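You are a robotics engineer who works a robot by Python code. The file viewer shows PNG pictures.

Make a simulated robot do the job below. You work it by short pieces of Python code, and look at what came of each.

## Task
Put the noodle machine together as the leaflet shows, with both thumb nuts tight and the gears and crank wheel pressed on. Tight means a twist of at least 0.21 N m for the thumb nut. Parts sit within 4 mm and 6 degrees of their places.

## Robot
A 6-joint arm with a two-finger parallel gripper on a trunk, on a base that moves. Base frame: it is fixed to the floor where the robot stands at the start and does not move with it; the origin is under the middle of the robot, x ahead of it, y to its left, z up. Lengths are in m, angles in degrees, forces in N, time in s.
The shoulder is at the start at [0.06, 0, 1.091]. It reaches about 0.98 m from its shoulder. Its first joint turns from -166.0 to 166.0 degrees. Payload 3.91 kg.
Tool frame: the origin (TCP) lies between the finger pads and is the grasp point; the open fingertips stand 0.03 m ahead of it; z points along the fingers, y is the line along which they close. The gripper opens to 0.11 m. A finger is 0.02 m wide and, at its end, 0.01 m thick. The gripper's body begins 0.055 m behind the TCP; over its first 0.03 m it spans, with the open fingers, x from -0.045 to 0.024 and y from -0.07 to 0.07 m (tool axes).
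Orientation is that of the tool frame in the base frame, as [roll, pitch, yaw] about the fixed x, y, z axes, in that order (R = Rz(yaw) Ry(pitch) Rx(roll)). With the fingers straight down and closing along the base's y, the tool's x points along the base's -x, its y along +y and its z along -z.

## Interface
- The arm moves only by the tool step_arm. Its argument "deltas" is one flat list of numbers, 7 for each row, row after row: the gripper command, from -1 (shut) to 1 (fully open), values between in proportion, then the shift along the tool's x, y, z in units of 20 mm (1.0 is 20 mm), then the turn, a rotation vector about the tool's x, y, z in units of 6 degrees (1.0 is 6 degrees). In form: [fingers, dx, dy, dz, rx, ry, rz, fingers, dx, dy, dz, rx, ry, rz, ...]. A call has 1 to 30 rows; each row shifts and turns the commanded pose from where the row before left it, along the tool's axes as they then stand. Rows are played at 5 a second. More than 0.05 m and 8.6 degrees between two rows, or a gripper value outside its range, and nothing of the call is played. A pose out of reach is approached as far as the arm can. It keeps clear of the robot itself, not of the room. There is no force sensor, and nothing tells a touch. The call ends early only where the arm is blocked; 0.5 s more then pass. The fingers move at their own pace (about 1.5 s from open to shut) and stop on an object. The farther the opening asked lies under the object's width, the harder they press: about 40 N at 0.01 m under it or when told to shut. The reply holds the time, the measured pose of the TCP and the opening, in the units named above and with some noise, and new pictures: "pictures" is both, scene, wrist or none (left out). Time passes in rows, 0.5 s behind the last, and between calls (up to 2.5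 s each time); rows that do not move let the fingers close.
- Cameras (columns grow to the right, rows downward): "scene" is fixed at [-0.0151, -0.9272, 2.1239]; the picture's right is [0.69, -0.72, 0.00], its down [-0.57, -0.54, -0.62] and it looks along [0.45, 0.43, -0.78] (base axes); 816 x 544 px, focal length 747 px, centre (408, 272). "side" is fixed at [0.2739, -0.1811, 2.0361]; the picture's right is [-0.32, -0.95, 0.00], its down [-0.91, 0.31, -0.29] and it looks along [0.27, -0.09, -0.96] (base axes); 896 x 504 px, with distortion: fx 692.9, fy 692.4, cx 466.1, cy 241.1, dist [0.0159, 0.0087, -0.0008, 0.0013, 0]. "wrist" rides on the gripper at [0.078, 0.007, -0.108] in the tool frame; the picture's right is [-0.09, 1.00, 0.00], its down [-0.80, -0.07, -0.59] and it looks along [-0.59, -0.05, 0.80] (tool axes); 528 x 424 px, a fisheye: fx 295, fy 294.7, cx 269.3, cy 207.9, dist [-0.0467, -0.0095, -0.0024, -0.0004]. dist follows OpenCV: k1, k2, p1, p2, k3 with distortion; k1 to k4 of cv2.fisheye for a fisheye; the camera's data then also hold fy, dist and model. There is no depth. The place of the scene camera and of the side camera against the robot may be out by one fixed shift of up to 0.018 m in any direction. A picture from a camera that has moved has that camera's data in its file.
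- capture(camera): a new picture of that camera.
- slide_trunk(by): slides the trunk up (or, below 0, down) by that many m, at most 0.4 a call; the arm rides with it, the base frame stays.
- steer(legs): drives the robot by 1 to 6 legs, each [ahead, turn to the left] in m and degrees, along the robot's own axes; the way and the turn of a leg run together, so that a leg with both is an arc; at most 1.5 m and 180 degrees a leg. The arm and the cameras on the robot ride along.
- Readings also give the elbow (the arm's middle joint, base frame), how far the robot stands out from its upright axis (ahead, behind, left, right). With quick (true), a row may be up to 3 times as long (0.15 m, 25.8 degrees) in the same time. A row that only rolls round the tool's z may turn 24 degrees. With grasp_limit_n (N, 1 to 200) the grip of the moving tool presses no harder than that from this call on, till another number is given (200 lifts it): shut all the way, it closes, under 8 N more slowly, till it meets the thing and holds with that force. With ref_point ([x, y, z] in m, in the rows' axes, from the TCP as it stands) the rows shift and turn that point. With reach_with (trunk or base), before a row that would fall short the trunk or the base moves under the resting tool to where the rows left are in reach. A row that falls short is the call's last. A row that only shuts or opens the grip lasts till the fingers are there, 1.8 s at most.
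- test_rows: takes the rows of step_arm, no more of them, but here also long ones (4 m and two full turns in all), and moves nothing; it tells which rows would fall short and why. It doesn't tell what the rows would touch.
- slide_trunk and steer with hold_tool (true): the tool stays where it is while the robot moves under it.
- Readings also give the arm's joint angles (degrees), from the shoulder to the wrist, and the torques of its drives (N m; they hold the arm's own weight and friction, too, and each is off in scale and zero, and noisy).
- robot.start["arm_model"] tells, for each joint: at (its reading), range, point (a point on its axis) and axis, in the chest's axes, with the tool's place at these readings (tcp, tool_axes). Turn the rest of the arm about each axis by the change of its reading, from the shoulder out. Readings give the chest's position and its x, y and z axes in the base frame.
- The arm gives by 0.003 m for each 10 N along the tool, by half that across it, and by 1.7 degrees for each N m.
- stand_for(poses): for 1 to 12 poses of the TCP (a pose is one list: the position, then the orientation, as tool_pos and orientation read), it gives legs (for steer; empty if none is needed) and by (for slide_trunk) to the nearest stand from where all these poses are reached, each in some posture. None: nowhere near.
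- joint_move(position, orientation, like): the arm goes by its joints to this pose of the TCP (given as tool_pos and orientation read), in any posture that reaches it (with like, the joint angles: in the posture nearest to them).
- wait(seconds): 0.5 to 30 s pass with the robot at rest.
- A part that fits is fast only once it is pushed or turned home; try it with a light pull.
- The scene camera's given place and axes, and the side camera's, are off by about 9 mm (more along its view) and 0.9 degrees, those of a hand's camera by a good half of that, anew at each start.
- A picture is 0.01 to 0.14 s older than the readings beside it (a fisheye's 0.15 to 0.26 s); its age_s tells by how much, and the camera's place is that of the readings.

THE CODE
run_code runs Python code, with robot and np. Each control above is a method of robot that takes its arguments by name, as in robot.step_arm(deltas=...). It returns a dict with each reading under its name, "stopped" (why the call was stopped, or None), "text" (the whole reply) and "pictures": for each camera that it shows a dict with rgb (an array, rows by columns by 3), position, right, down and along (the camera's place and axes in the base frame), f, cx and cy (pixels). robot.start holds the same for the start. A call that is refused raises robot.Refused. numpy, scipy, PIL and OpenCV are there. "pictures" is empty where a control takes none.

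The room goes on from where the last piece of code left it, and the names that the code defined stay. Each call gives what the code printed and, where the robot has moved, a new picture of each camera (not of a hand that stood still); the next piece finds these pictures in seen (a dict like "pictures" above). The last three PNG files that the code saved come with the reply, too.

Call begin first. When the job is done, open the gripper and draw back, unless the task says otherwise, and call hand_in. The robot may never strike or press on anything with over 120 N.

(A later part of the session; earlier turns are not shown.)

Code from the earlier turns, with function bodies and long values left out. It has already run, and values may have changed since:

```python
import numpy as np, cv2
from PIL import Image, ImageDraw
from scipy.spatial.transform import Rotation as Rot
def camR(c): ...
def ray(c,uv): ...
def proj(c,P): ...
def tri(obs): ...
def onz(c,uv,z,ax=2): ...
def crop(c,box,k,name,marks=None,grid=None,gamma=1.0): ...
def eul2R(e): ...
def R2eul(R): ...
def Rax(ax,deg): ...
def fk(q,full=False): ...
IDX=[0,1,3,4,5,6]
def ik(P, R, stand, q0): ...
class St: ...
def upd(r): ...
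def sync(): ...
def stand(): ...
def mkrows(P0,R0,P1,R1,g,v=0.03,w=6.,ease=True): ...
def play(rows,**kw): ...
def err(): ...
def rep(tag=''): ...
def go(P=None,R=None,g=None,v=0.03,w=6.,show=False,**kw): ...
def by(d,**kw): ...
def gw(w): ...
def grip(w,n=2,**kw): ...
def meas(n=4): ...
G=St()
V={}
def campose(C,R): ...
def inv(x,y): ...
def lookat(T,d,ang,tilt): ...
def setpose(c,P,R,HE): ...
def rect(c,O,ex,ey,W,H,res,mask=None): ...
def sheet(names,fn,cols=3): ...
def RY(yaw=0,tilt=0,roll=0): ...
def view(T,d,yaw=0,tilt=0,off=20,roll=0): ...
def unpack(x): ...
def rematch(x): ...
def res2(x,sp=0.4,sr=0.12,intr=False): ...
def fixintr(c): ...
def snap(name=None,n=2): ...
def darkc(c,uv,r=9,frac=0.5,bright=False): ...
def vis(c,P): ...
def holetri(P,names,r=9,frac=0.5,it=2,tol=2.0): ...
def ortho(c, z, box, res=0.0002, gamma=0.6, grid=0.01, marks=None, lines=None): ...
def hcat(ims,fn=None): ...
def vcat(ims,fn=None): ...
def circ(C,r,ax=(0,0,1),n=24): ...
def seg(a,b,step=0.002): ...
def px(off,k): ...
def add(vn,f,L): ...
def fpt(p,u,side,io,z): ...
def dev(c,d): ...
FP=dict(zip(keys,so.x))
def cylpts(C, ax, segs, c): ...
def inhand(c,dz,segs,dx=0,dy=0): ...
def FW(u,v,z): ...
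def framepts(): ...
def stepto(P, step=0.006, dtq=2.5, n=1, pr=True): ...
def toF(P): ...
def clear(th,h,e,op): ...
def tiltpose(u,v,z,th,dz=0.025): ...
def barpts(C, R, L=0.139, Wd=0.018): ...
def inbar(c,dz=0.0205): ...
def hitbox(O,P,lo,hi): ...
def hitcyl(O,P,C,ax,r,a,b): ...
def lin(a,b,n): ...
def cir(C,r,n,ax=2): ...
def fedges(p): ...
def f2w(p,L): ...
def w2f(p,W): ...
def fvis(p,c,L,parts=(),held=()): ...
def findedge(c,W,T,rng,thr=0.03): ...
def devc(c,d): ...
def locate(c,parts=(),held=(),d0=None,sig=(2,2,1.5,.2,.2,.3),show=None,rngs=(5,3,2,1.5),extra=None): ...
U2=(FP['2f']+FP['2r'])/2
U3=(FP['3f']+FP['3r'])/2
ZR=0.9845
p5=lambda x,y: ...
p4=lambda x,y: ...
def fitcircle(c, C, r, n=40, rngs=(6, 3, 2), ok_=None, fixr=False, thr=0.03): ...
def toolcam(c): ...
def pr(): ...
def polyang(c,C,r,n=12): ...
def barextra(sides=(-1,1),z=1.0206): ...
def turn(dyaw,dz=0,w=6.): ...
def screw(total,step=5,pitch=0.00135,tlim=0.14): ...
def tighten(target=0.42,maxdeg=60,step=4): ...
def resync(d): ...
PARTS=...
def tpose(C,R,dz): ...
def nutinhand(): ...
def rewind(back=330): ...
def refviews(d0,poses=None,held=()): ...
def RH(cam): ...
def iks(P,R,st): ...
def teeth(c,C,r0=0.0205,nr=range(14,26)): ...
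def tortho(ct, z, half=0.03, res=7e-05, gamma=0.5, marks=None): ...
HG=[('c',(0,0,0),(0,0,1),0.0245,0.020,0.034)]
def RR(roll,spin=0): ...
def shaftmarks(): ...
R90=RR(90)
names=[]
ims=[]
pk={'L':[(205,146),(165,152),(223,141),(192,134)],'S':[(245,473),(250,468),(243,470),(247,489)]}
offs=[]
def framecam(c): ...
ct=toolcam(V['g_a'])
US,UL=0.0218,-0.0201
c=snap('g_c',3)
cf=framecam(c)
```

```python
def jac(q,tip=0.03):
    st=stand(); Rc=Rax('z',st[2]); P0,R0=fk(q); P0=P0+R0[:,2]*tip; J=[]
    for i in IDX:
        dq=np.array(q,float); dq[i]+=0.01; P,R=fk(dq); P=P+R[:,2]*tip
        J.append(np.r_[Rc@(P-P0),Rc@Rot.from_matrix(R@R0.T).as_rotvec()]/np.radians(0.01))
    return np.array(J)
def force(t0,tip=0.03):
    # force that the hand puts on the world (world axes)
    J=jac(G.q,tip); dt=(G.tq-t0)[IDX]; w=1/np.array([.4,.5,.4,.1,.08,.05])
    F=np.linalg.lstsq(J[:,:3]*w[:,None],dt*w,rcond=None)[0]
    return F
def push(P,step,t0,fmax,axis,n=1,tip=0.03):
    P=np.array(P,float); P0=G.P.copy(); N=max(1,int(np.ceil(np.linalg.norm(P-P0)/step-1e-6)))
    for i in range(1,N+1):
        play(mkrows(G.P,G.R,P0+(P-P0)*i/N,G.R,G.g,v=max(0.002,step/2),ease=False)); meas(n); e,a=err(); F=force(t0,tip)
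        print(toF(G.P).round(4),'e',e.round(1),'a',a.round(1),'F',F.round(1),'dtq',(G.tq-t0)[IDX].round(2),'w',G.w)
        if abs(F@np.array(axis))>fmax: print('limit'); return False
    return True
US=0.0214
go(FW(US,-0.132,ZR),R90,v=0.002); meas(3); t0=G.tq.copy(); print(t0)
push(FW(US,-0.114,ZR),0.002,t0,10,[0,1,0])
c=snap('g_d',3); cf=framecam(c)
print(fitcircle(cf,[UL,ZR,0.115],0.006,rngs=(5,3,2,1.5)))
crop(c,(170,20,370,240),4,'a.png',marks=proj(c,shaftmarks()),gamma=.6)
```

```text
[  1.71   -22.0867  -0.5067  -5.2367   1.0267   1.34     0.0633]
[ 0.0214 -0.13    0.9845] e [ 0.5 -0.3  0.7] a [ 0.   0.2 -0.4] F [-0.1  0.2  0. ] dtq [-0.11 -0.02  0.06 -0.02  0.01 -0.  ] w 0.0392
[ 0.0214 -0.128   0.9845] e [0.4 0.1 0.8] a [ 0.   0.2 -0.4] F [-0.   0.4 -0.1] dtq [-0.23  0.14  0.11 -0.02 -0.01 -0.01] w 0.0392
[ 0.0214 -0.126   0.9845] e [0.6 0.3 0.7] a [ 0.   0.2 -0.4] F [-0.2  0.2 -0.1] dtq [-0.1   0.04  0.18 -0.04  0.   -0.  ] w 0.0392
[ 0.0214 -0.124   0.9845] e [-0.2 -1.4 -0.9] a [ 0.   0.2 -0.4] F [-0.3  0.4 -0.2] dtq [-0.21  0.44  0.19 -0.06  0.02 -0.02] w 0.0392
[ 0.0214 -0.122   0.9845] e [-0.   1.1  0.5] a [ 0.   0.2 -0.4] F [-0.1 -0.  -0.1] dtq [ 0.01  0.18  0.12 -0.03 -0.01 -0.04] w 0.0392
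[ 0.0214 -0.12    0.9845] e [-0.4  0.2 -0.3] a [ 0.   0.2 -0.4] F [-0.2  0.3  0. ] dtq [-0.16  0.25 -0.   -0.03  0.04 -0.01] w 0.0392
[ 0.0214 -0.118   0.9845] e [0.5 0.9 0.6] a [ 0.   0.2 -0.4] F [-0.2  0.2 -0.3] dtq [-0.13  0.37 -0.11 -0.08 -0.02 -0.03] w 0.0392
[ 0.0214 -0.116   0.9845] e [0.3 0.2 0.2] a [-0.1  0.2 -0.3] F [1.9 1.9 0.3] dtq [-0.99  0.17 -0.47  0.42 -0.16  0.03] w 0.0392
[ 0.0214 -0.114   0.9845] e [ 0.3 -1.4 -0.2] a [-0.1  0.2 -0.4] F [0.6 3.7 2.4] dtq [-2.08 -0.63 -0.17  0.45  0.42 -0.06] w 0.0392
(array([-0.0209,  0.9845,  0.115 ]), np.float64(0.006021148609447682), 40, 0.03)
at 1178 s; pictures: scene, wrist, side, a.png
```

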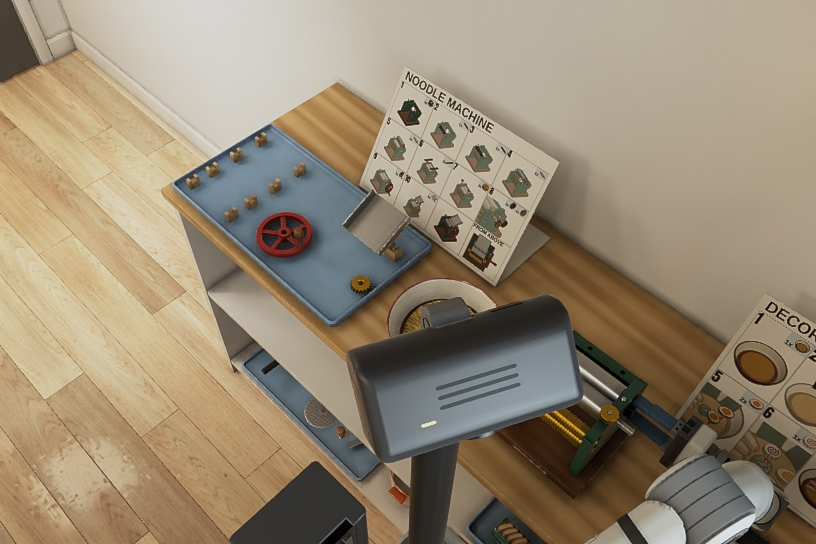

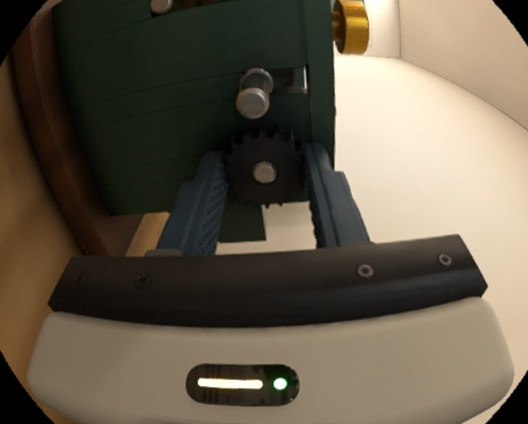

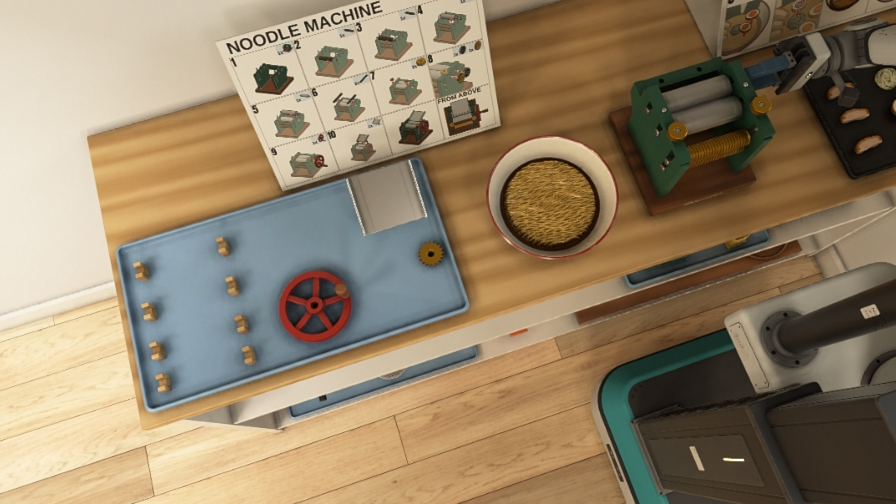

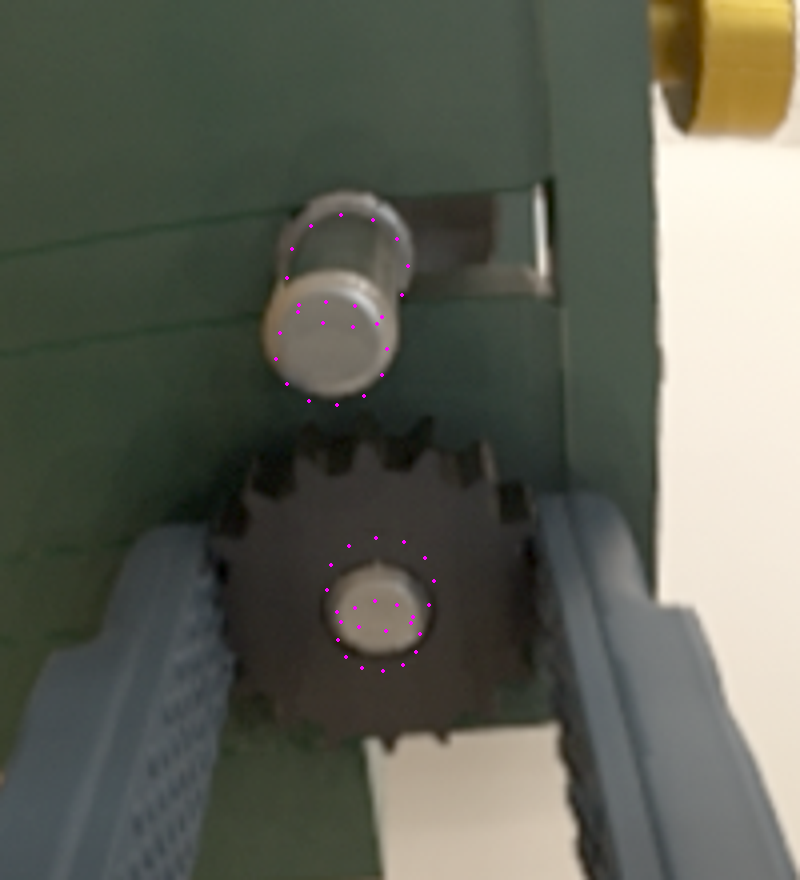

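```python
def adv(name,ref=(None,)):
    c=snap(name,2); cf=framecam(c)
    C,r,n,m=fitcircle(cf,[UL-0.001,ZR,0.115],0.006,rngs=(5,3,2,1.5))
    # apparent shift of long shaft end -> real v of TCP
    cam=cf['position']; s=(cam[0]-(-0.0203))/(cam[0]-C[0]); dv=(cam[2]-0.115)*(s-1)
    print('   long shaft',C.round(4),round(r,5),' TCP lag mm (by u) %.1f'%(-dv*1000 if False else dv*1000))
    return c
S0=robot.capture(camera='side')['pictures']['side']['rgb'].astype(float)
def frameshift():
    S=robot.capture(camera='side')['pictures']['side']['rgb'].astype(float)
    a=S0[60:215,605:705].mean(2); b=S[60:215,605:705].mean(2)
    (dx,dy),resp=cv2.phaseCorrelate(a,b,cv2.createHanningWindow(a.shape[::-1],cv2.CV_64F)); print('   frame shift px',round(dx,2),round(dy,2),round(resp,2))
for v in [-0.113,-0.112,-0.111,-0.110]:
    ok=push(FW(US,v,ZR),0.001,t0,20,[0,1,0]); c=adv('g_e'); frameshift()
    if not ok: break
crop(c,(170,20,370,240),4,'a.png',gamma=.6)
```

```text
[ 0.0214 -0.113   0.9845] e [ 0.5 -2.4 -0.2] a [-0.1  0.2 -0.3] F [3.  5.2 2.8] dtq [-2.77 -0.86 -0.69  0.97  0.22 -0.  ] w 0.0392
   long shaft [-0.0214  0.9846  0.115 ] 0.00595  TCP lag mm (by u) 4.0
   frame shift px -0.02 -0.01 0.97
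[ 0.0214 -0.112   0.9845] e [ 0.4 -3.4 -0.2] a [-0.1  0.2 -0.3] F [1.4 6.5 2.5] dtq [-3.64 -0.87 -0.05  0.6   0.36 -0.02] w 0.0392
   long shaft [-0.0217  0.9847  0.115 ] 0.0059  TCP lag mm (by u) 4.9
   frame shift px 0.07 -0.05 0.97
[ 0.0214 -0.111   0.9845] e [ 0.4 -4.4 -0.2] a [-0.1  0.2 -0.3] F [1.8 9.4 2.6] dtq [-5.22 -0.88  0.21  0.69  0.33 -0.02] w 0.0392
   long shaft [-0.022   0.9848  0.115 ] 0.00585  TCP lag mm (by u) 5.8
   frame shift px 0.05 -0.02 0.97
[ 0.0214 -0.11    0.9845] e [ 0.2 -5.3 -0.2] a [-0.1  0.2 -0.4] F [ 0.1 10.8  2.4] dtq [-6.13 -0.61  0.8   0.32  0.51 -0.07] w 0.0392
   long shaft [-0.022   0.9849  0.115 ] 0.00579  TCP lag mm (by u) 6.0
   frame shift px 0.05 -0.04 0.97
at 1181 s; pictures: scene, wrist, side, a.png
```

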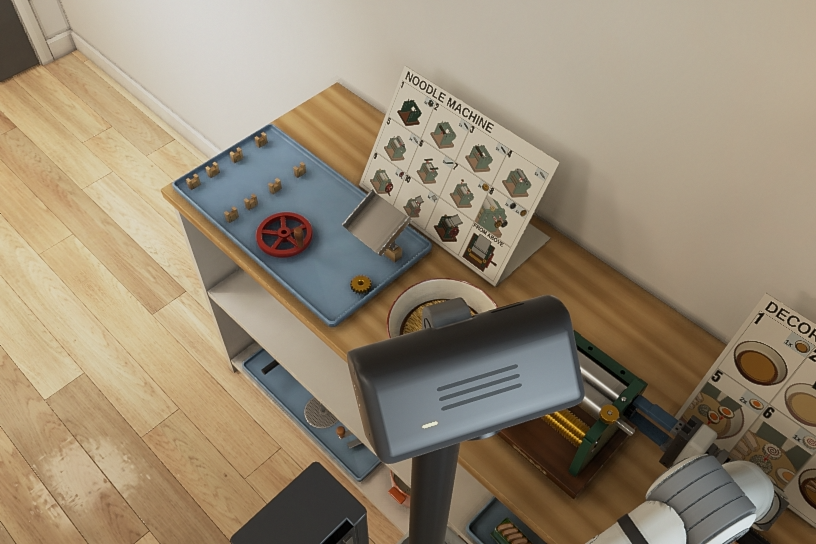

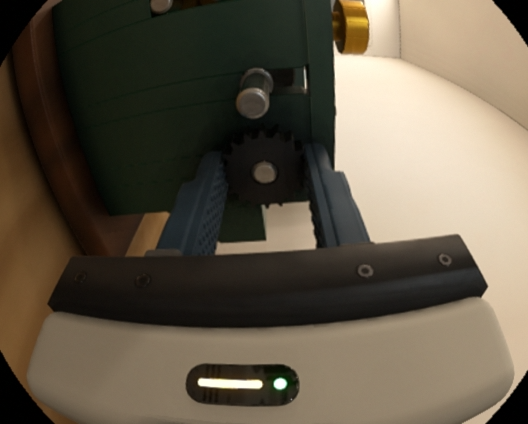

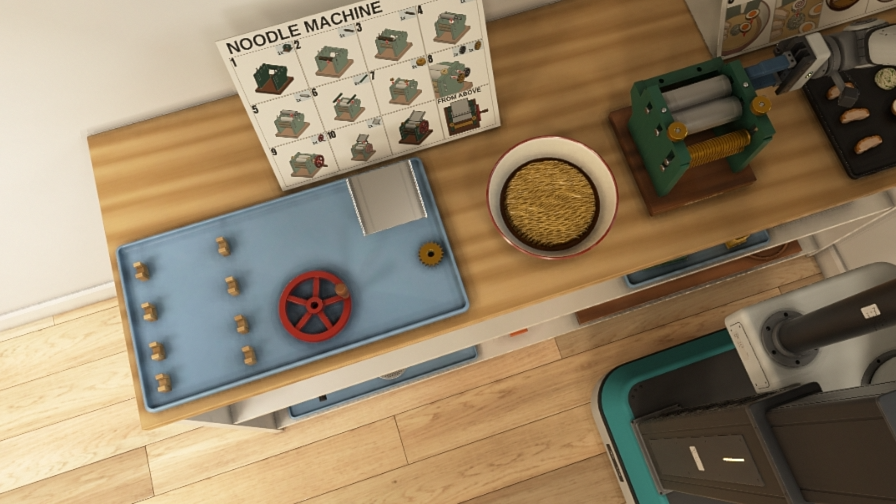

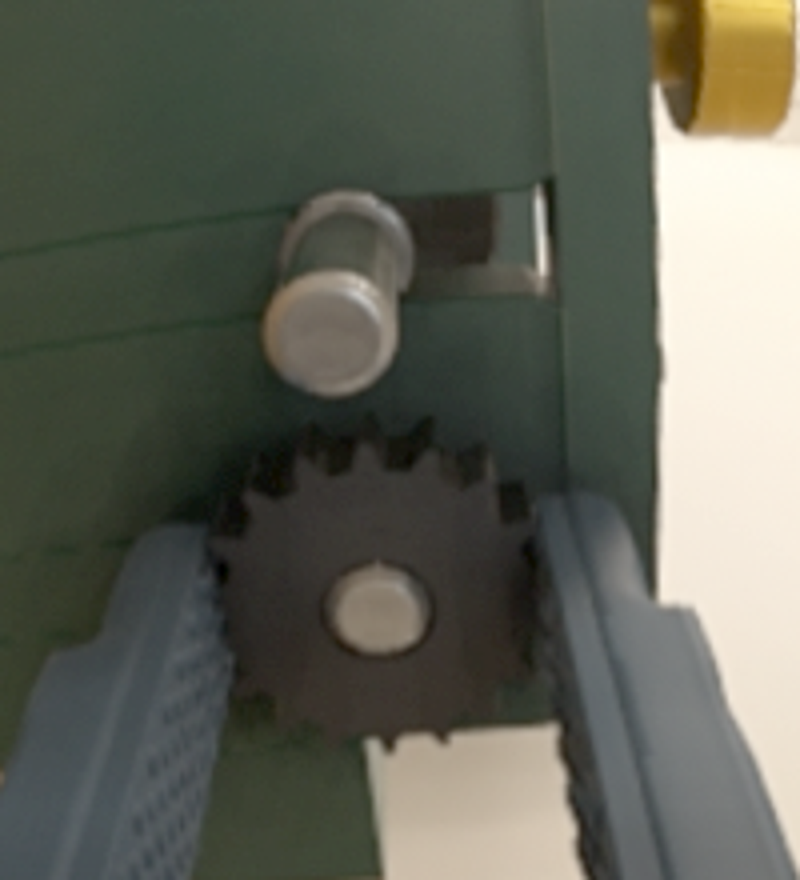

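```python
for v in [-0.108,-0.106,-0.104,-0.102]:
    ok=push(FW(US,v,ZR),0.002,t0,28,[0,1,0]); c=adv('g_f'); frameshift()
    if not ok: break
hcat([crop(V['g_e'],(200,50,340,220),4,None,gamma=.6),crop(c,(200,50,340,220),4,None,gamma=.6)],'a.png')
```

```text
[ 0.0214 -0.108   0.9845] e [ 0.2 -7.3 -0.2] a [-0.1  0.2 -0.4] F [ 2.1 15.8  2.6] dtq [-8.87 -0.53  0.59  0.73  0.32  0.01] w 0.0392
   long shaft [-0.0226  0.9851  0.115 ] 0.00568  TCP lag mm (by u) 7.9
   frame shift px 0.06 -0.05 0.98
[ 0.0214 -0.106   0.9845] e [ 0.1 -9.3 -0.2] a [-0.1  0.2 -0.4] F [ 2.6 19.2  2.8] dtq [-10.79  -0.58   0.77   0.85   0.31  -0.  ] w 0.0392
   long shaft [-0.0223  0.9846  0.115 ] 0.00458  TCP lag mm (by u) 6.7
   frame shift px 0.07 -0.06 0.97
[ 0.0214 -0.104   0.9845] e [  0.1 -11.3  -0.2] a [ 0.   0.2 -0.4] F [ 2.8 21.9  2.8] dtq [-12.34  -0.26   0.99   0.88   0.29  -0.  ] w 0.0392
   long shaft [-0.0216  0.9844  0.115 ] 0.00572  TCP lag mm (by u) 4.2
   frame shift px 0.06 -0.04 0.97
[ 0.0214 -0.102   0.9845] e [  0.1 -13.3  -0.2] a [ 0.   0.1 -0.4] F [ 3.3 28.   3.1] dtq [-15.77  -0.44   1.4    0.99   0.3   -0.01] w 0.0392
   long shaft [-0.0223  0.9845  0.115 ] 0.00562  TCP lag mm (by u) 6.4
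   frame shift px 0.06 -0.04 0.97
at 1184 s; pictures: scene, wrist, side, a.png
```

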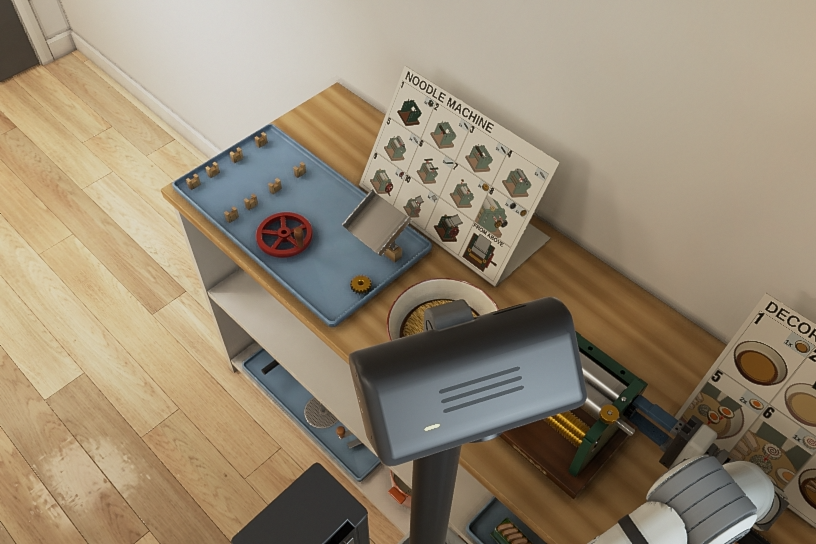

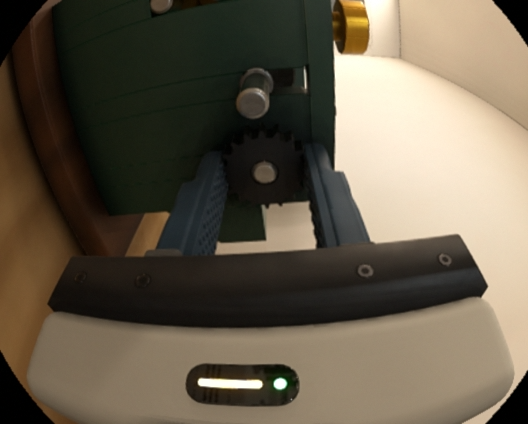

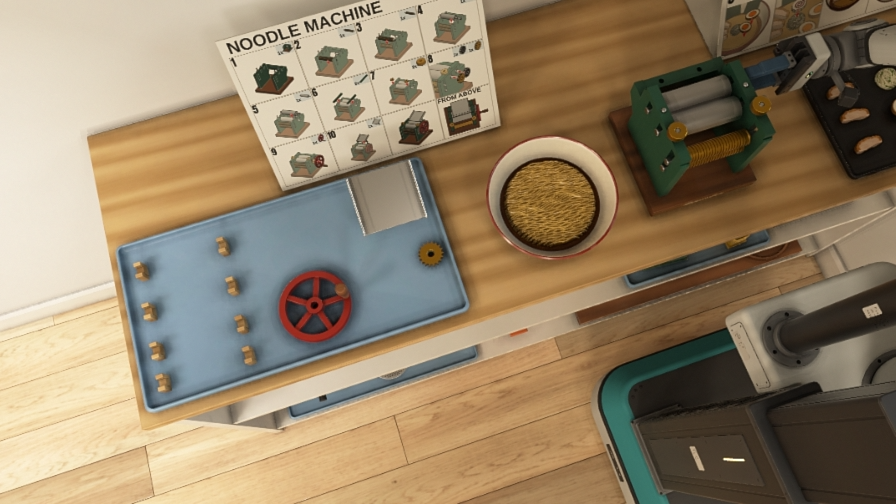

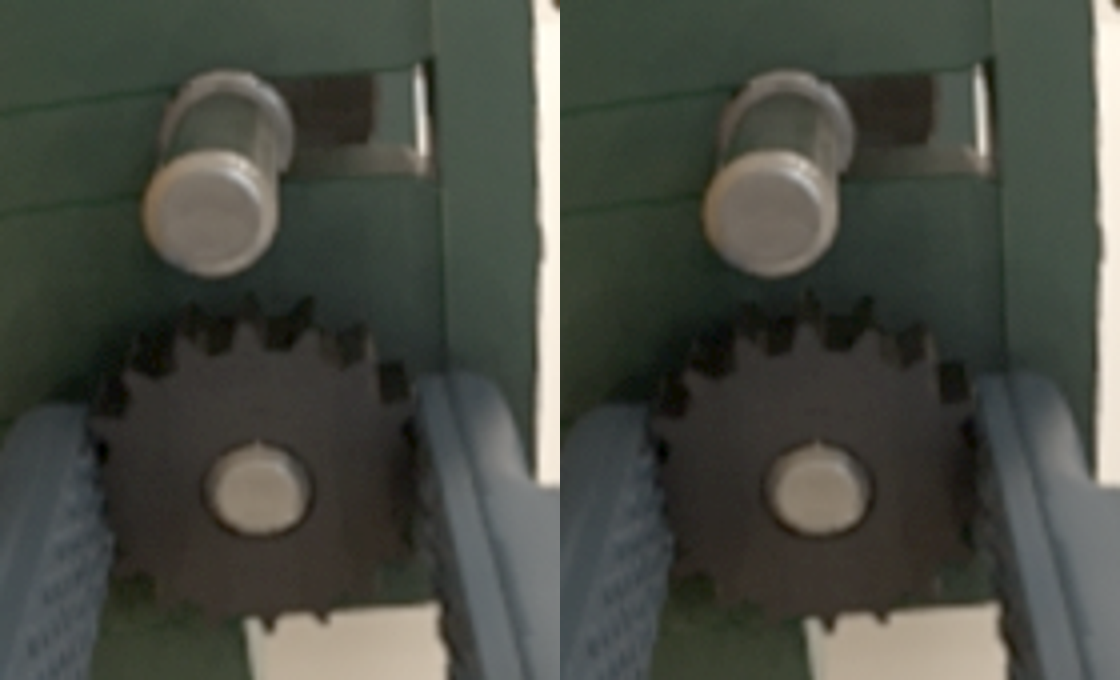

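```python
push(FW(US,-0.114,ZR),0.004,t0,40,[0,1,0])
push(FW(US,-0.122,ZR),0.002,t0,7,[0,1,0])
c=adv('g_g'); frameshift()
hcat([crop(V['g_e'],(200,50,340,220),4,None,gamma=.6),crop(c,(200,50,340,220),4,None,gamma=.6)],'a.png')
```

```text
[ 0.0214 -0.106   0.9845] e [ 0.1 -9.3 -0.2] a [-0.1  0.1 -0.4] F [ 1.1 20.6  2.6] dtq [-11.6   -0.61   2.08   0.54   0.45   0.01] w 0.0392
[ 0.0214 -0.11    0.9845] e [ 0.2 -5.3 -0.2] a [-0.1  0.1 -0.2] F [ 1.9 12.7  2.4] dtq [-7.12 -0.33  0.46  0.68  0.31  0.08] w 0.0392
[ 0.0214 -0.114   0.9845] e [ 0.3 -1.3 -0.2] a [-0.1  0.1 -0.2] F [ 0.7  3.8 -0.8] dtq [-2.07  0.91  0.54  0.07 -0.23  0.02] w 0.0392
[ 0.0214 -0.116   0.9845] e [ 0.2  0.7 -0.2] a [-0.1  0.2 -0.4] F [-1.6 -1.9  3. ] dtq [ 1.08 -1.28  0.03  0.11  0.81 -0.01] w 0.0392
[ 0.0214 -0.118   0.9845] e [-0.4  1.3  0. ] a [-0.1  0.2 -0.3] F [ 0.3 -2.9  3.6] dtq [ 1.76 -1.34 -0.71  0.58  0.68  0.01] w 0.0392
[ 0.0214 -0.12    0.9845] e [-0.2  2.5  1. ] a [-0.1  0.1 -0.3] F [ 0.3 -3.7  0.7] dtq [ 2.14 -0.27 -0.5   0.17  0.09 -0.01] w 0.0392
[ 0.0214 -0.122   0.9845] e [-1.2 -1.  -0.3] a [ 0.   0.2 -0.3] F [ 0.2 -0.1  1.6] dtq [ 0.07 -0.62 -0.24  0.26  0.31  0.07] w 0.0392
   long shaft [-0.0209  0.984   0.115 ] 0.00606  TCP lag mm (by u) 2.1
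   frame shift px 0.13 -0.04 0.97
at 1192 s; pictures: scene, wrist, side, a.png
```

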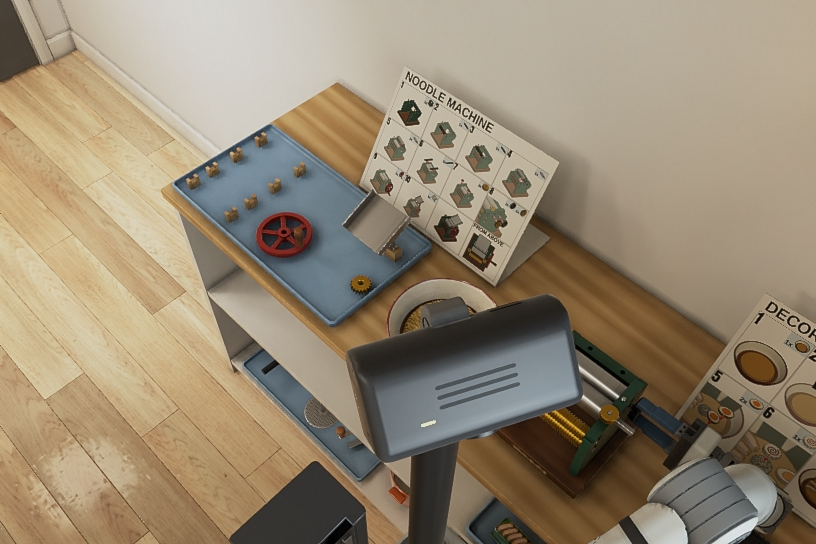

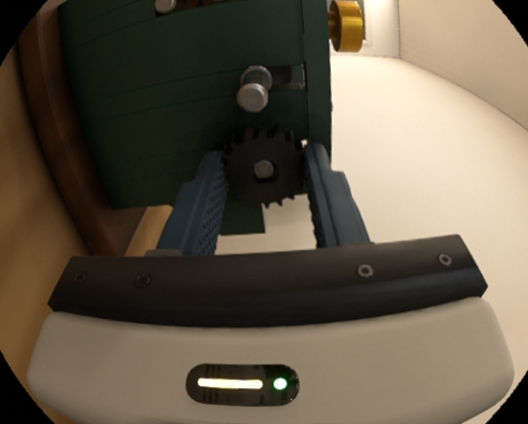

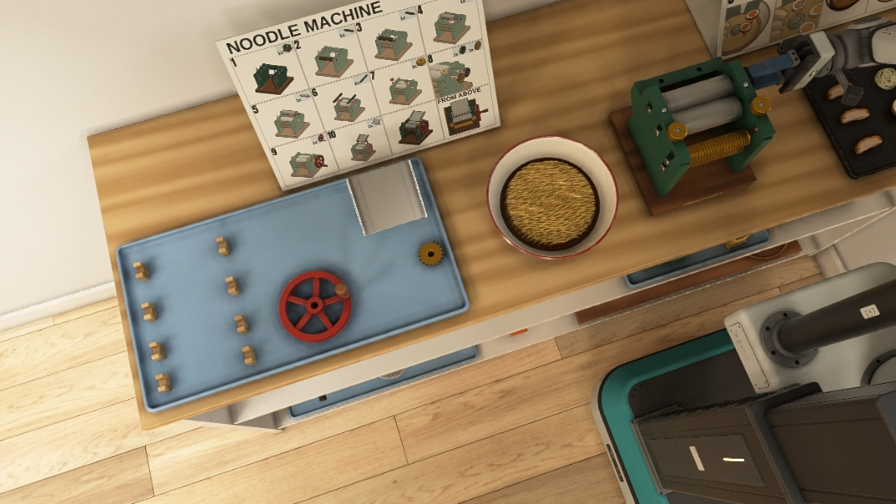

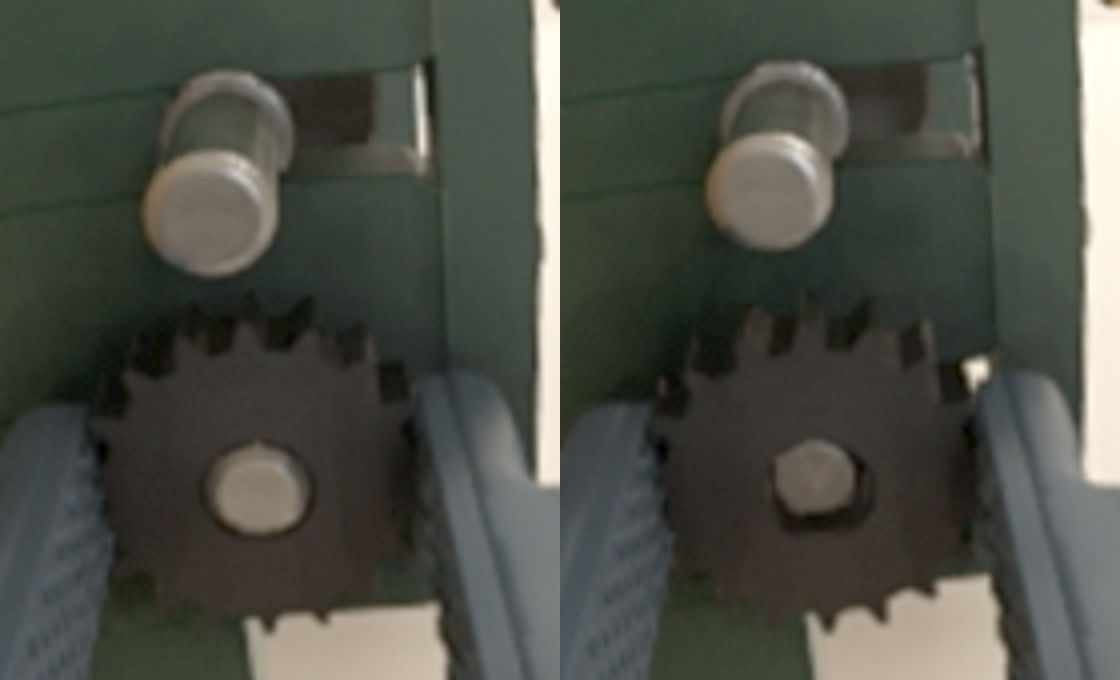

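```python
def fine(vs,u,tag,z=ZR,box=(235,140,295,205),fmax=35,n=2):
    ims=[]
    for v in vs:
        play(mkrows(G.P,G.R,FW(u,v,z),G.R,G.g,v=0.002,ease=False)); meas(n); F=force(t0); c=snap(None,2)
        print('cmd %.4f act'%v,(toF(G.mP)*1000).round(1),'F',F.round(1),'J7 %.2f'%(G.tq[6]-t0[6]),'w',G.w)
        im=crop(c,box,3,None,gamma=.6); ImageDraw.Draw(im).text((2,2),'%.1f %.1fN'%(v*1000,F[1]),fill=(255,255,0)); ims.append(im); V['%s_%.4f'%(tag,v)]=c
        if abs(F[1])>fmax: print('limit'); break
    return ims
ims=fine(np.arange(-0.122,-0.1099,0.001),US,'in2')
vcat([hcat(ims[:7]),hcat(ims[7:])],'a.png')
```

```text
cmd -0.1220 act [  20.2 -123.   984.2] F [0.1 0.6 1.3] J7 -0.01 w 0.0392
cmd -0.1210 act [  23.3 -119.9  985.2] F [-0.1  0.1 -0.1] J7 -0.01 w 0.0392
cmd -0.1200 act [  22.9 -119.5  985.5] F [-0.5  1.1  2.2] J7 -0.02 w 0.0392
cmd -0.1190 act [  20.4 -118.6  985.2] F [ 0.   0.3 -0.1] J7 0.00 w 0.0392
cmd -0.1180 act [  21.1 -117.4  984.8] F [-0.7  0.  -0.3] J7 0.01 w 0.0392
cmd -0.1170 act [  20.8 -118.5  985.2] F [-1.5  2.6  0.7] J7 -0.02 w 0.0392
cmd -0.1160 act [  20.8 -118.5  985.1] F [ 0.3  3.3 -0.6] J7 0.01 w 0.0392
cmd -0.1150 act [  21.1 -116.9  985.6] F [-0.1  4.3 -0.7] J7 -0.04 w 0.0392
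cmd -0.1140 act [  21.1 -115.9  985.4] F [ 0.1  4.8 -0.9] J7 -0.03 w 0.0392
cmd -0.1130 act [  23.2 -114.4  985.9] F [-0.1  4.3 -0.7] J7 -0.02 w 0.0392
cmd -0.1120 act [  23.2 -114.4  985.9] F [ 0.3  6.3 -0.5] J7 -0.02 w 0.0392
cmd -0.1110 act [  23.2 -114.3  985.9] F [ 0.8  9.5 -0.5] J7 0.02 w 0.0392
cmd -0.1100 act [  23.  -114.3  985.8] F [-1.2 10.9 -0.6] J7 -0.00 w 0.0392
at 1210 s; pictures: scene, wrist, side, a.png
```

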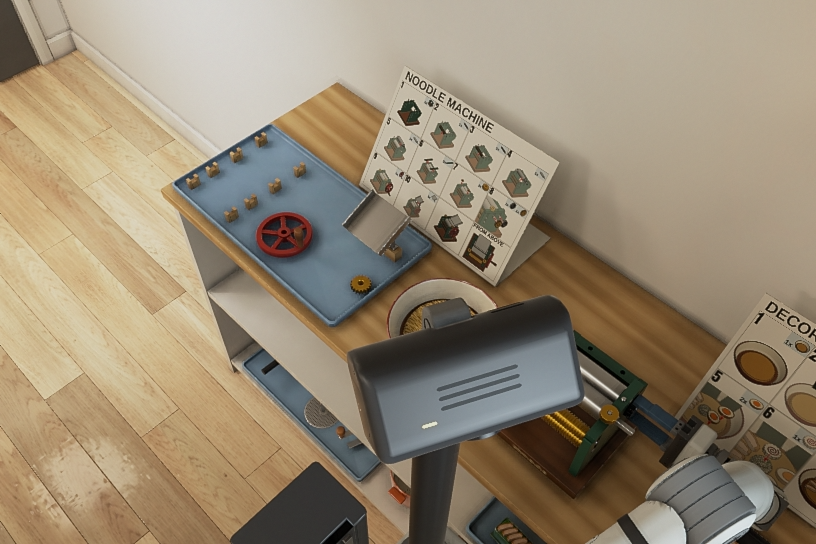

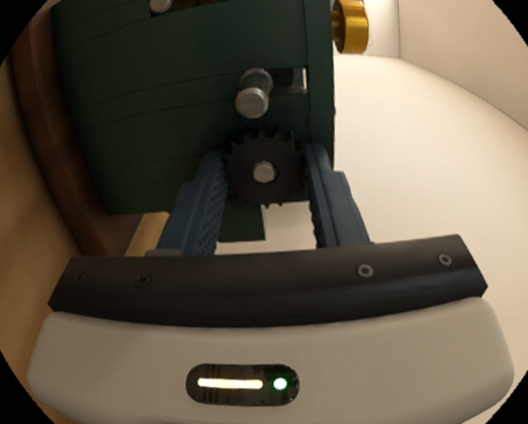

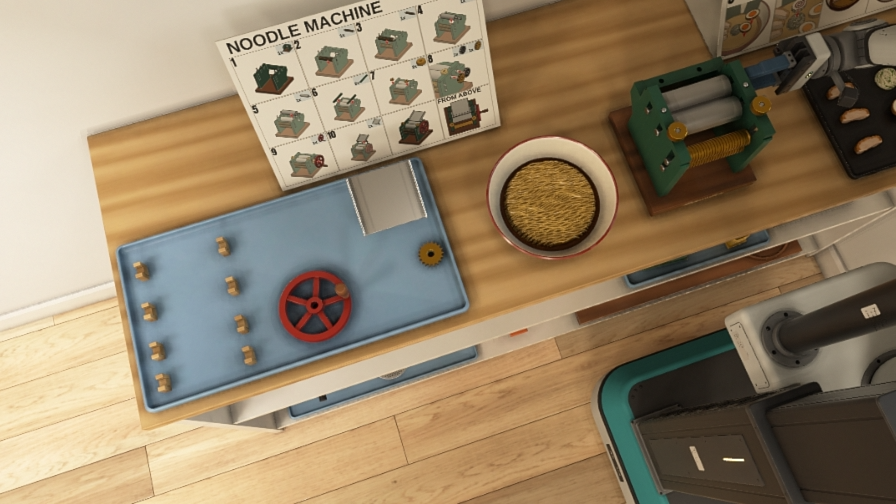

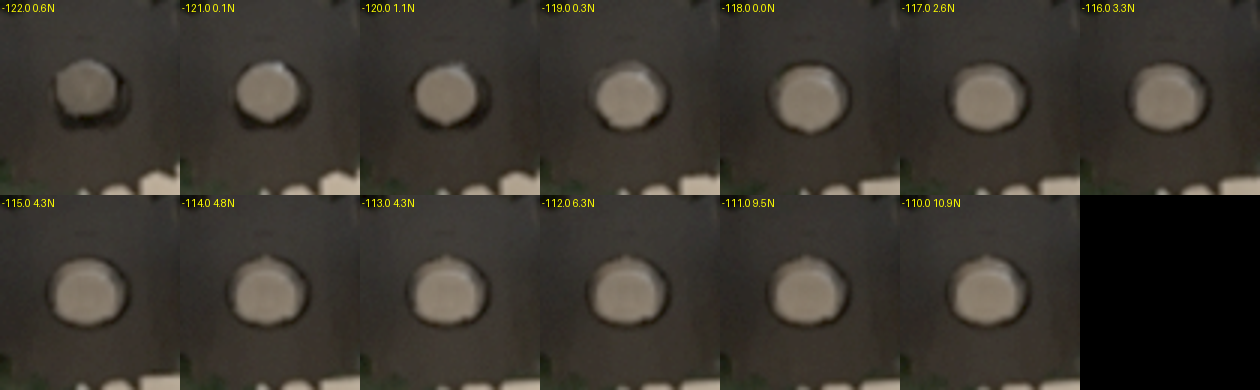

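```python
ims=[]
for v in [-0.106,-0.102,-0.099,-0.096,-0.093]:
    ims+=fine([v],US,'in3',fmax=60,n=1); frameshift()
    if force(t0)[1]>43: break
ims+=fine([-0.102,-0.110,-0.114],US,'out3',fmax=60,n=1)
vcat([hcat(ims[:7]),hcat(ims[7:])] if len(ims)>7 else [hcat(ims)],'a.png')
```

```text
cmd -0.1060 act [  23.1 -114.3  985.8] F [ 1.2 18.3 -0.1] J7 -0.00 w 0.0392
   frame shift px 0.06 -0.03 0.97
cmd -0.1020 act [  23.1 -114.3  986. ] F [ 2.6 28.1  3. ] J7 -0.05 w 0.0392
   frame shift px 0.06 0.05 0.97
cmd -0.0990 act [  20.7 -114.3  984.3] F [ 0.6 35.   0. ] J7 0.02 w 0.0392
   frame shift px 0.08 0.01 0.97
cmd -0.0960 act [  22.7 -112.   985.3] F [ 0.9 35.8  0.7] J7 0.09 w 0.0389
   frame shift px 0.03 -0.01 0.97
cmd -0.0930 act [  22.2 -111.   984.7] F [ 1.7 41.   1. ] J7 0.06 w 0.0388
   frame shift px 0.09 0.01 0.96
cmd -0.1020 act [  22.2 -111.   984.7] F [-0.1 20.6  0. ] J7 0.08 w 0.0388
cmd -0.1100 act [  22.2 -111.3  984.8] F [ 0.2  4.1 -1. ] J7 -0.05 w 0.0388
cmd -0.1140 act [  22.7 -112.   986.8] F [-0.3 -0.6  1.8] J7 -0.03 w 0.0388
at 1220 s; pictures: scene, wrist, side, a.png
```

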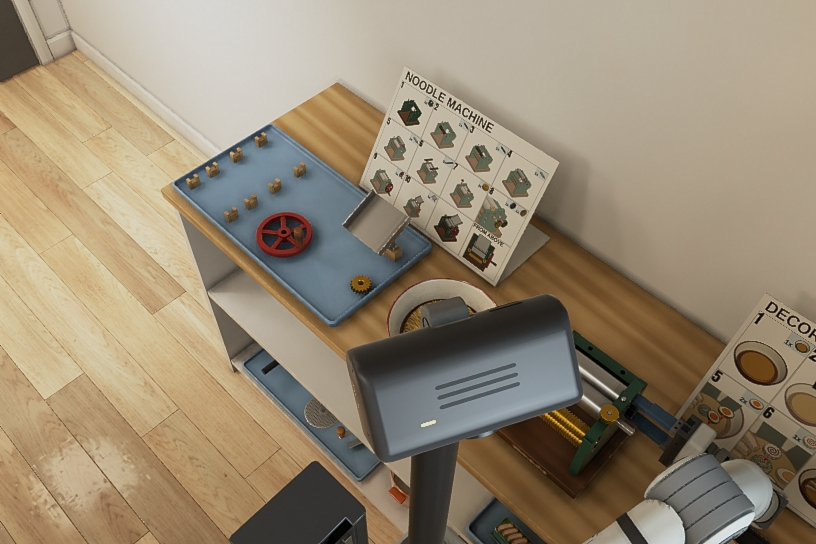

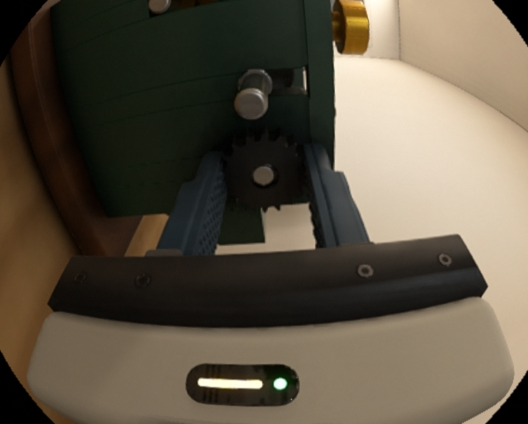

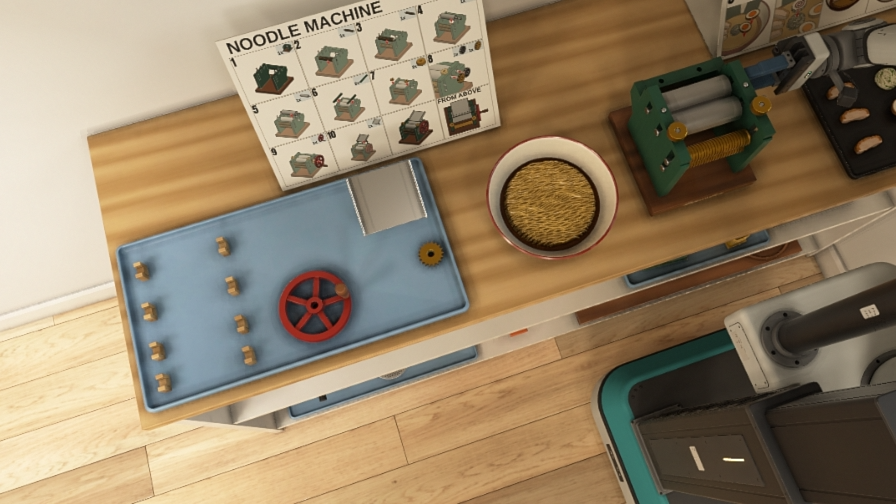

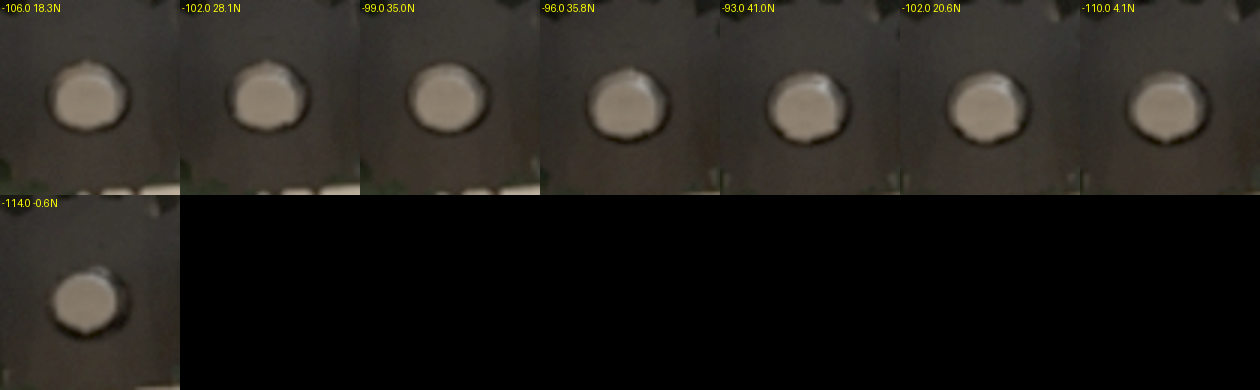

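```python
ks=['g_d','g_e','g_f','g_g']+[k for k in V if k.startswith(('in2','in3','out3'))]
ims=[]
for k in ks:
    c=V[k]; g=c['rgb'][152:196,244:286].astype(float).mean(2); b=np.median(g); t=(g>b+0.6*(np.percentile(g,97)-b))
    yy,xx=np.nonzero(t); 
    print(k,'centroid %.2f %.2f area %d bottom %.1f'%(xx.mean()+244,yy.mean()+152,len(xx),np.percentile(yy,97)+152))
    im=crop(c,(247,155,283,193),6,None,gamma=.5); ImageDraw.Draw(im).text((2,2),k,fill=(255,255,0)); ims.append(im)
vcat([hcat(ims[i:i+7]) for i in range(0,len(ims),7)],'a.png')
print(list(V.keys()))
```

```text
g_d centroid 264.47 172.37 area 316 bottom 181.0
g_e centroid 264.44 172.40 area 318 bottom 181.0
g_f centroid 264.50 172.48 area 320 bottom 181.0
g_g centroid 263.33 168.27 area 246 bottom 175.7
in2_-0.1220 centroid 263.39 168.27 area 246 bottom 175.7
in2_-0.1210 centroid 263.94 169.56 area 261 bottom 177.0
in2_-0.1200 centroid 263.29 170.65 area 267 bottom 178.0
in2_-0.1190 centroid 264.08 172.22 area 279 bottom 180.0
in2_-0.1180 centroid 264.45 172.37 area 315 bottom 181.0
in2_-0.1170 centroid 263.41 172.65 area 304 bottom 181.0
in2_-0.1160 centroid 263.38 172.28 area 319 bottom 180.5
in2_-0.1150 centroid 263.40 172.27 area 314 bottom 180.0
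in2_-0.1140 centroid 263.40 172.25 area 311 bottom 180.0
in2_-0.1130 centroid 263.57 172.17 area 309 bottom 180.0
in2_-0.1120 centroid 263.61 172.13 area 311 bottom 180.0
in2_-0.1110 centroid 263.52 172.14 area 313 bottom 180.0
in2_-0.1100 centroid 263.67 172.05 area 312 bottom 180.0
in3_-0.1060 centroid 263.69 172.09 area 313 bottom 180.0
in3_-0.1020 centroid 263.50 172.06 area 314 bottom 180.0
in3_-0.0990 centroid 263.48 172.43 area 320 bottom 181.0
in3_-0.0960 centroid 263.53 174.51 area 329 bottom 183.0
in3_-0.0930 centroid 263.69 175.48 area 328 bottom 184.0
out3_-0.1020 centroid 263.68 175.50 area 326 bottom 184.0
out3_-0.1100 centroid 263.57 175.63 area 304 bottom 184.0
out3_-0.1140 centroid 263.15 174.76 area 279 bottom 182.0
['leaf0', 'l4', 'l8', 'l6', 'l5', 'l2', 'l9', 'l12', 'ca0', 'ca1', 'ca2', 'ca3', 'ca4', 'ca5', 'ca6', 'ca7', 'ca8', 't0', 't1', 't2', 't3', 't4', 't5', 't6', 't7', 't8', 'f0', 'f1', 'f2', 'f3', 'f4', 'f5', 'f6', 'f7', 'f8', 'c1pre', 'c1up', 'c1above', 'c1in', 'c1down', 'c1done', 'c2pre', 'c2up', 'c2above', 'c2down', 'c2done', 'r1pre', 'r1up', 'r1above', 'r1down', 'r1done', 'r2pre', 'r2up', 'r2above', 'r2in', 'r2down', 'r2done', 'b0', 'b1', 'b2', 'b3', 'b4', 'b1pre', 'b1g', 'b1up', 'bL0', 'bL1', 'bL2', 'b2pre', 'b2d0', 'b2d1', 'b2d2', 'b2pre2', 'b2g', 'b2up', 'bR0', 'bR1', 'bR2', 'h0', 'h1', 'h2', 'h3', 'h4', 'h5', 'nApre', 'nAup', 'nL0', 'nL1', 'nL2', 'nL3', 'nL4', 'nL5', 'nL6_0', 'nL6_1', 'nL6_2', 'nL7', 'ref', 'nBpre', 'nBg', 'nR0', 'nR1', 'nR2', 'nR3', 'nR4', 'nR5', 'nR6', 'nh', 'nR9', 'w0', 'w1', 'w2', 'gKpre', 'gKup', 's2a', 'gk0', 'g_a', 'g_b0', 'g_b1', 'g_b2', 'g_b3', 'g_c', 'g_d', 'g_e', 'g_f', 'g_g', 'in2_-0.1220', 'in2_-0.1210', 'in2_-0.1200', 'in2_-0.1190', 'in2_-0.1180', 'in2_-0.1170', 'in2_-0.1160', 'in2_-0.1150', 'in2_-0.1140',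 'in2_-0.1130', 'in2_-0.1120', 'in2_-0.1110', 'in2_-0.1100', 'in3_-0.1060', 'in3_-0.1020', 'in3_-0.0990', 'in3_-0.0960', 'in3_-0.0930', 'out3_-0.1020', 'out3_-0.1100', 'out3_-0.1140']
at 1220 s; pictures: a.png
```

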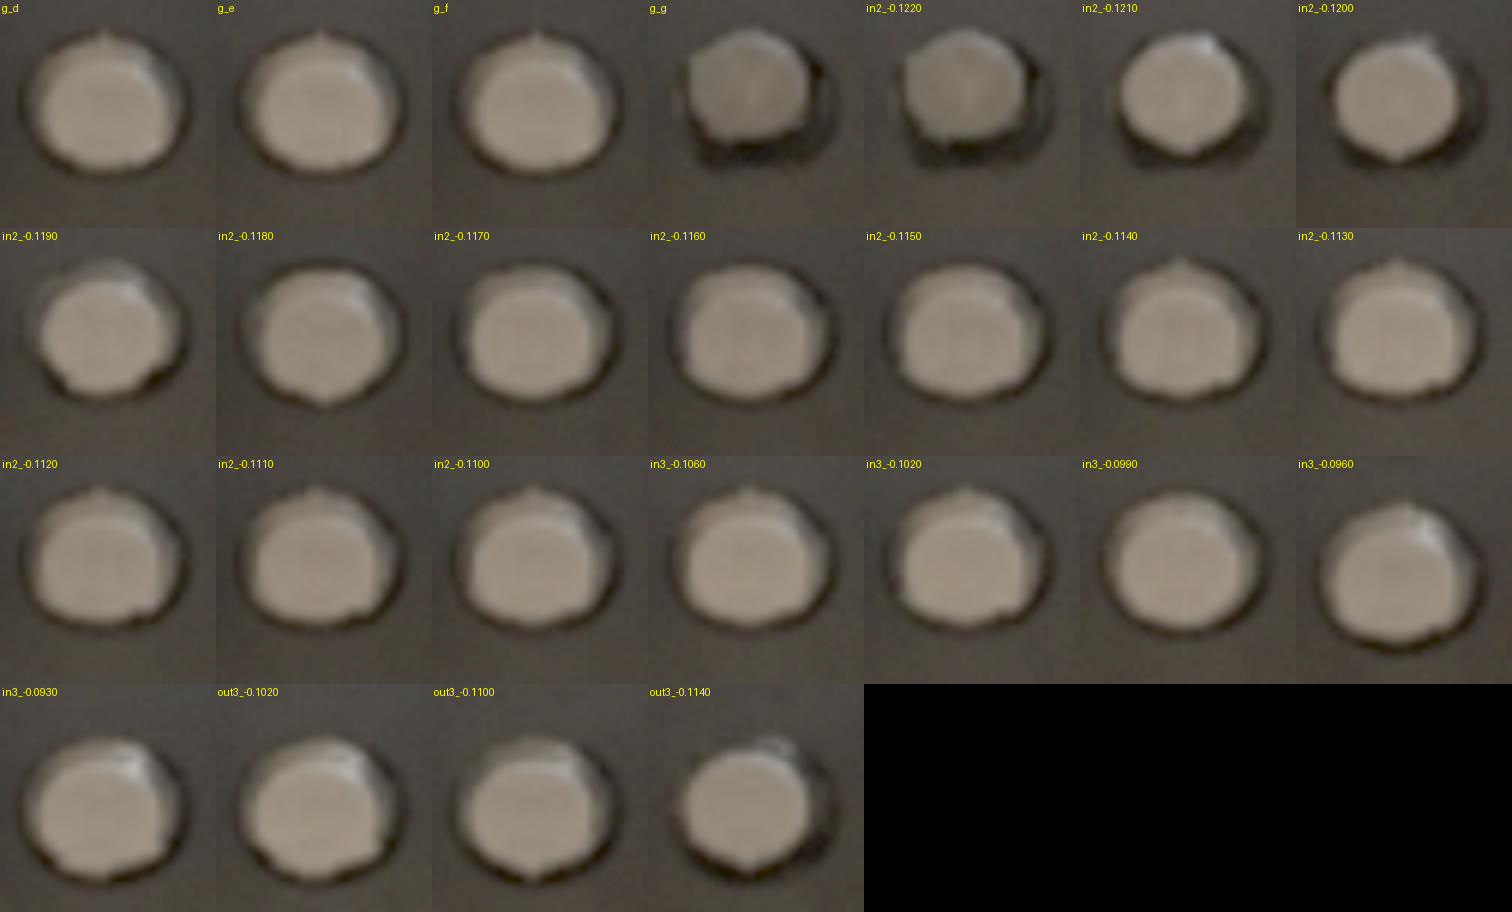

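```python
go(FW(US,-0.113,ZR),v=0.002); meas(1); print(force(t0).round(1))
grip(0.048,n=5); meas(1); c1=snap('g_h0',2); pr()
go(FW(US,-0.1185,ZR),v=0.002); meas(1); c2=snap('g_h1',2); pr()
play([[-1,0,0,0,0,0,0]]*5); meas(2); c3=snap('g_h2',2); pr(); print(force(t0).round(1))
hcat([crop(c,(205,110,325,220),4,None,gamma=.5) for c in (V['g_d'],c1,c2,c3)],'a.png')
```

```text
[-0.9  0.4  0. ]
[ 0.6754 -0.8295  0.9845] e [1.1 1.5 2.8] a [0.1 0.1 0.1] tq [  1.74 -21.9   -5.19   0.99   1.29   0.02] w 0.048
[ 0.6754 -0.835   0.9845] e [-0.6 -0.2  1.1] a [0.1 0.1 0.1] tq [  1.5  -21.79  -5.23   0.97   1.32   0.07] w 0.048
[ 0.6754 -0.835   0.9845] e [-0.4 -0.3  1.1] a [0.1 0.1 0.1] tq [  1.78 -21.88  -5.04   1.01   1.36   0.08] w 0.0382
[-0.2 -0.1 -0. ]
at 1228 s; pictures: scene, wrist, side, a.png
```

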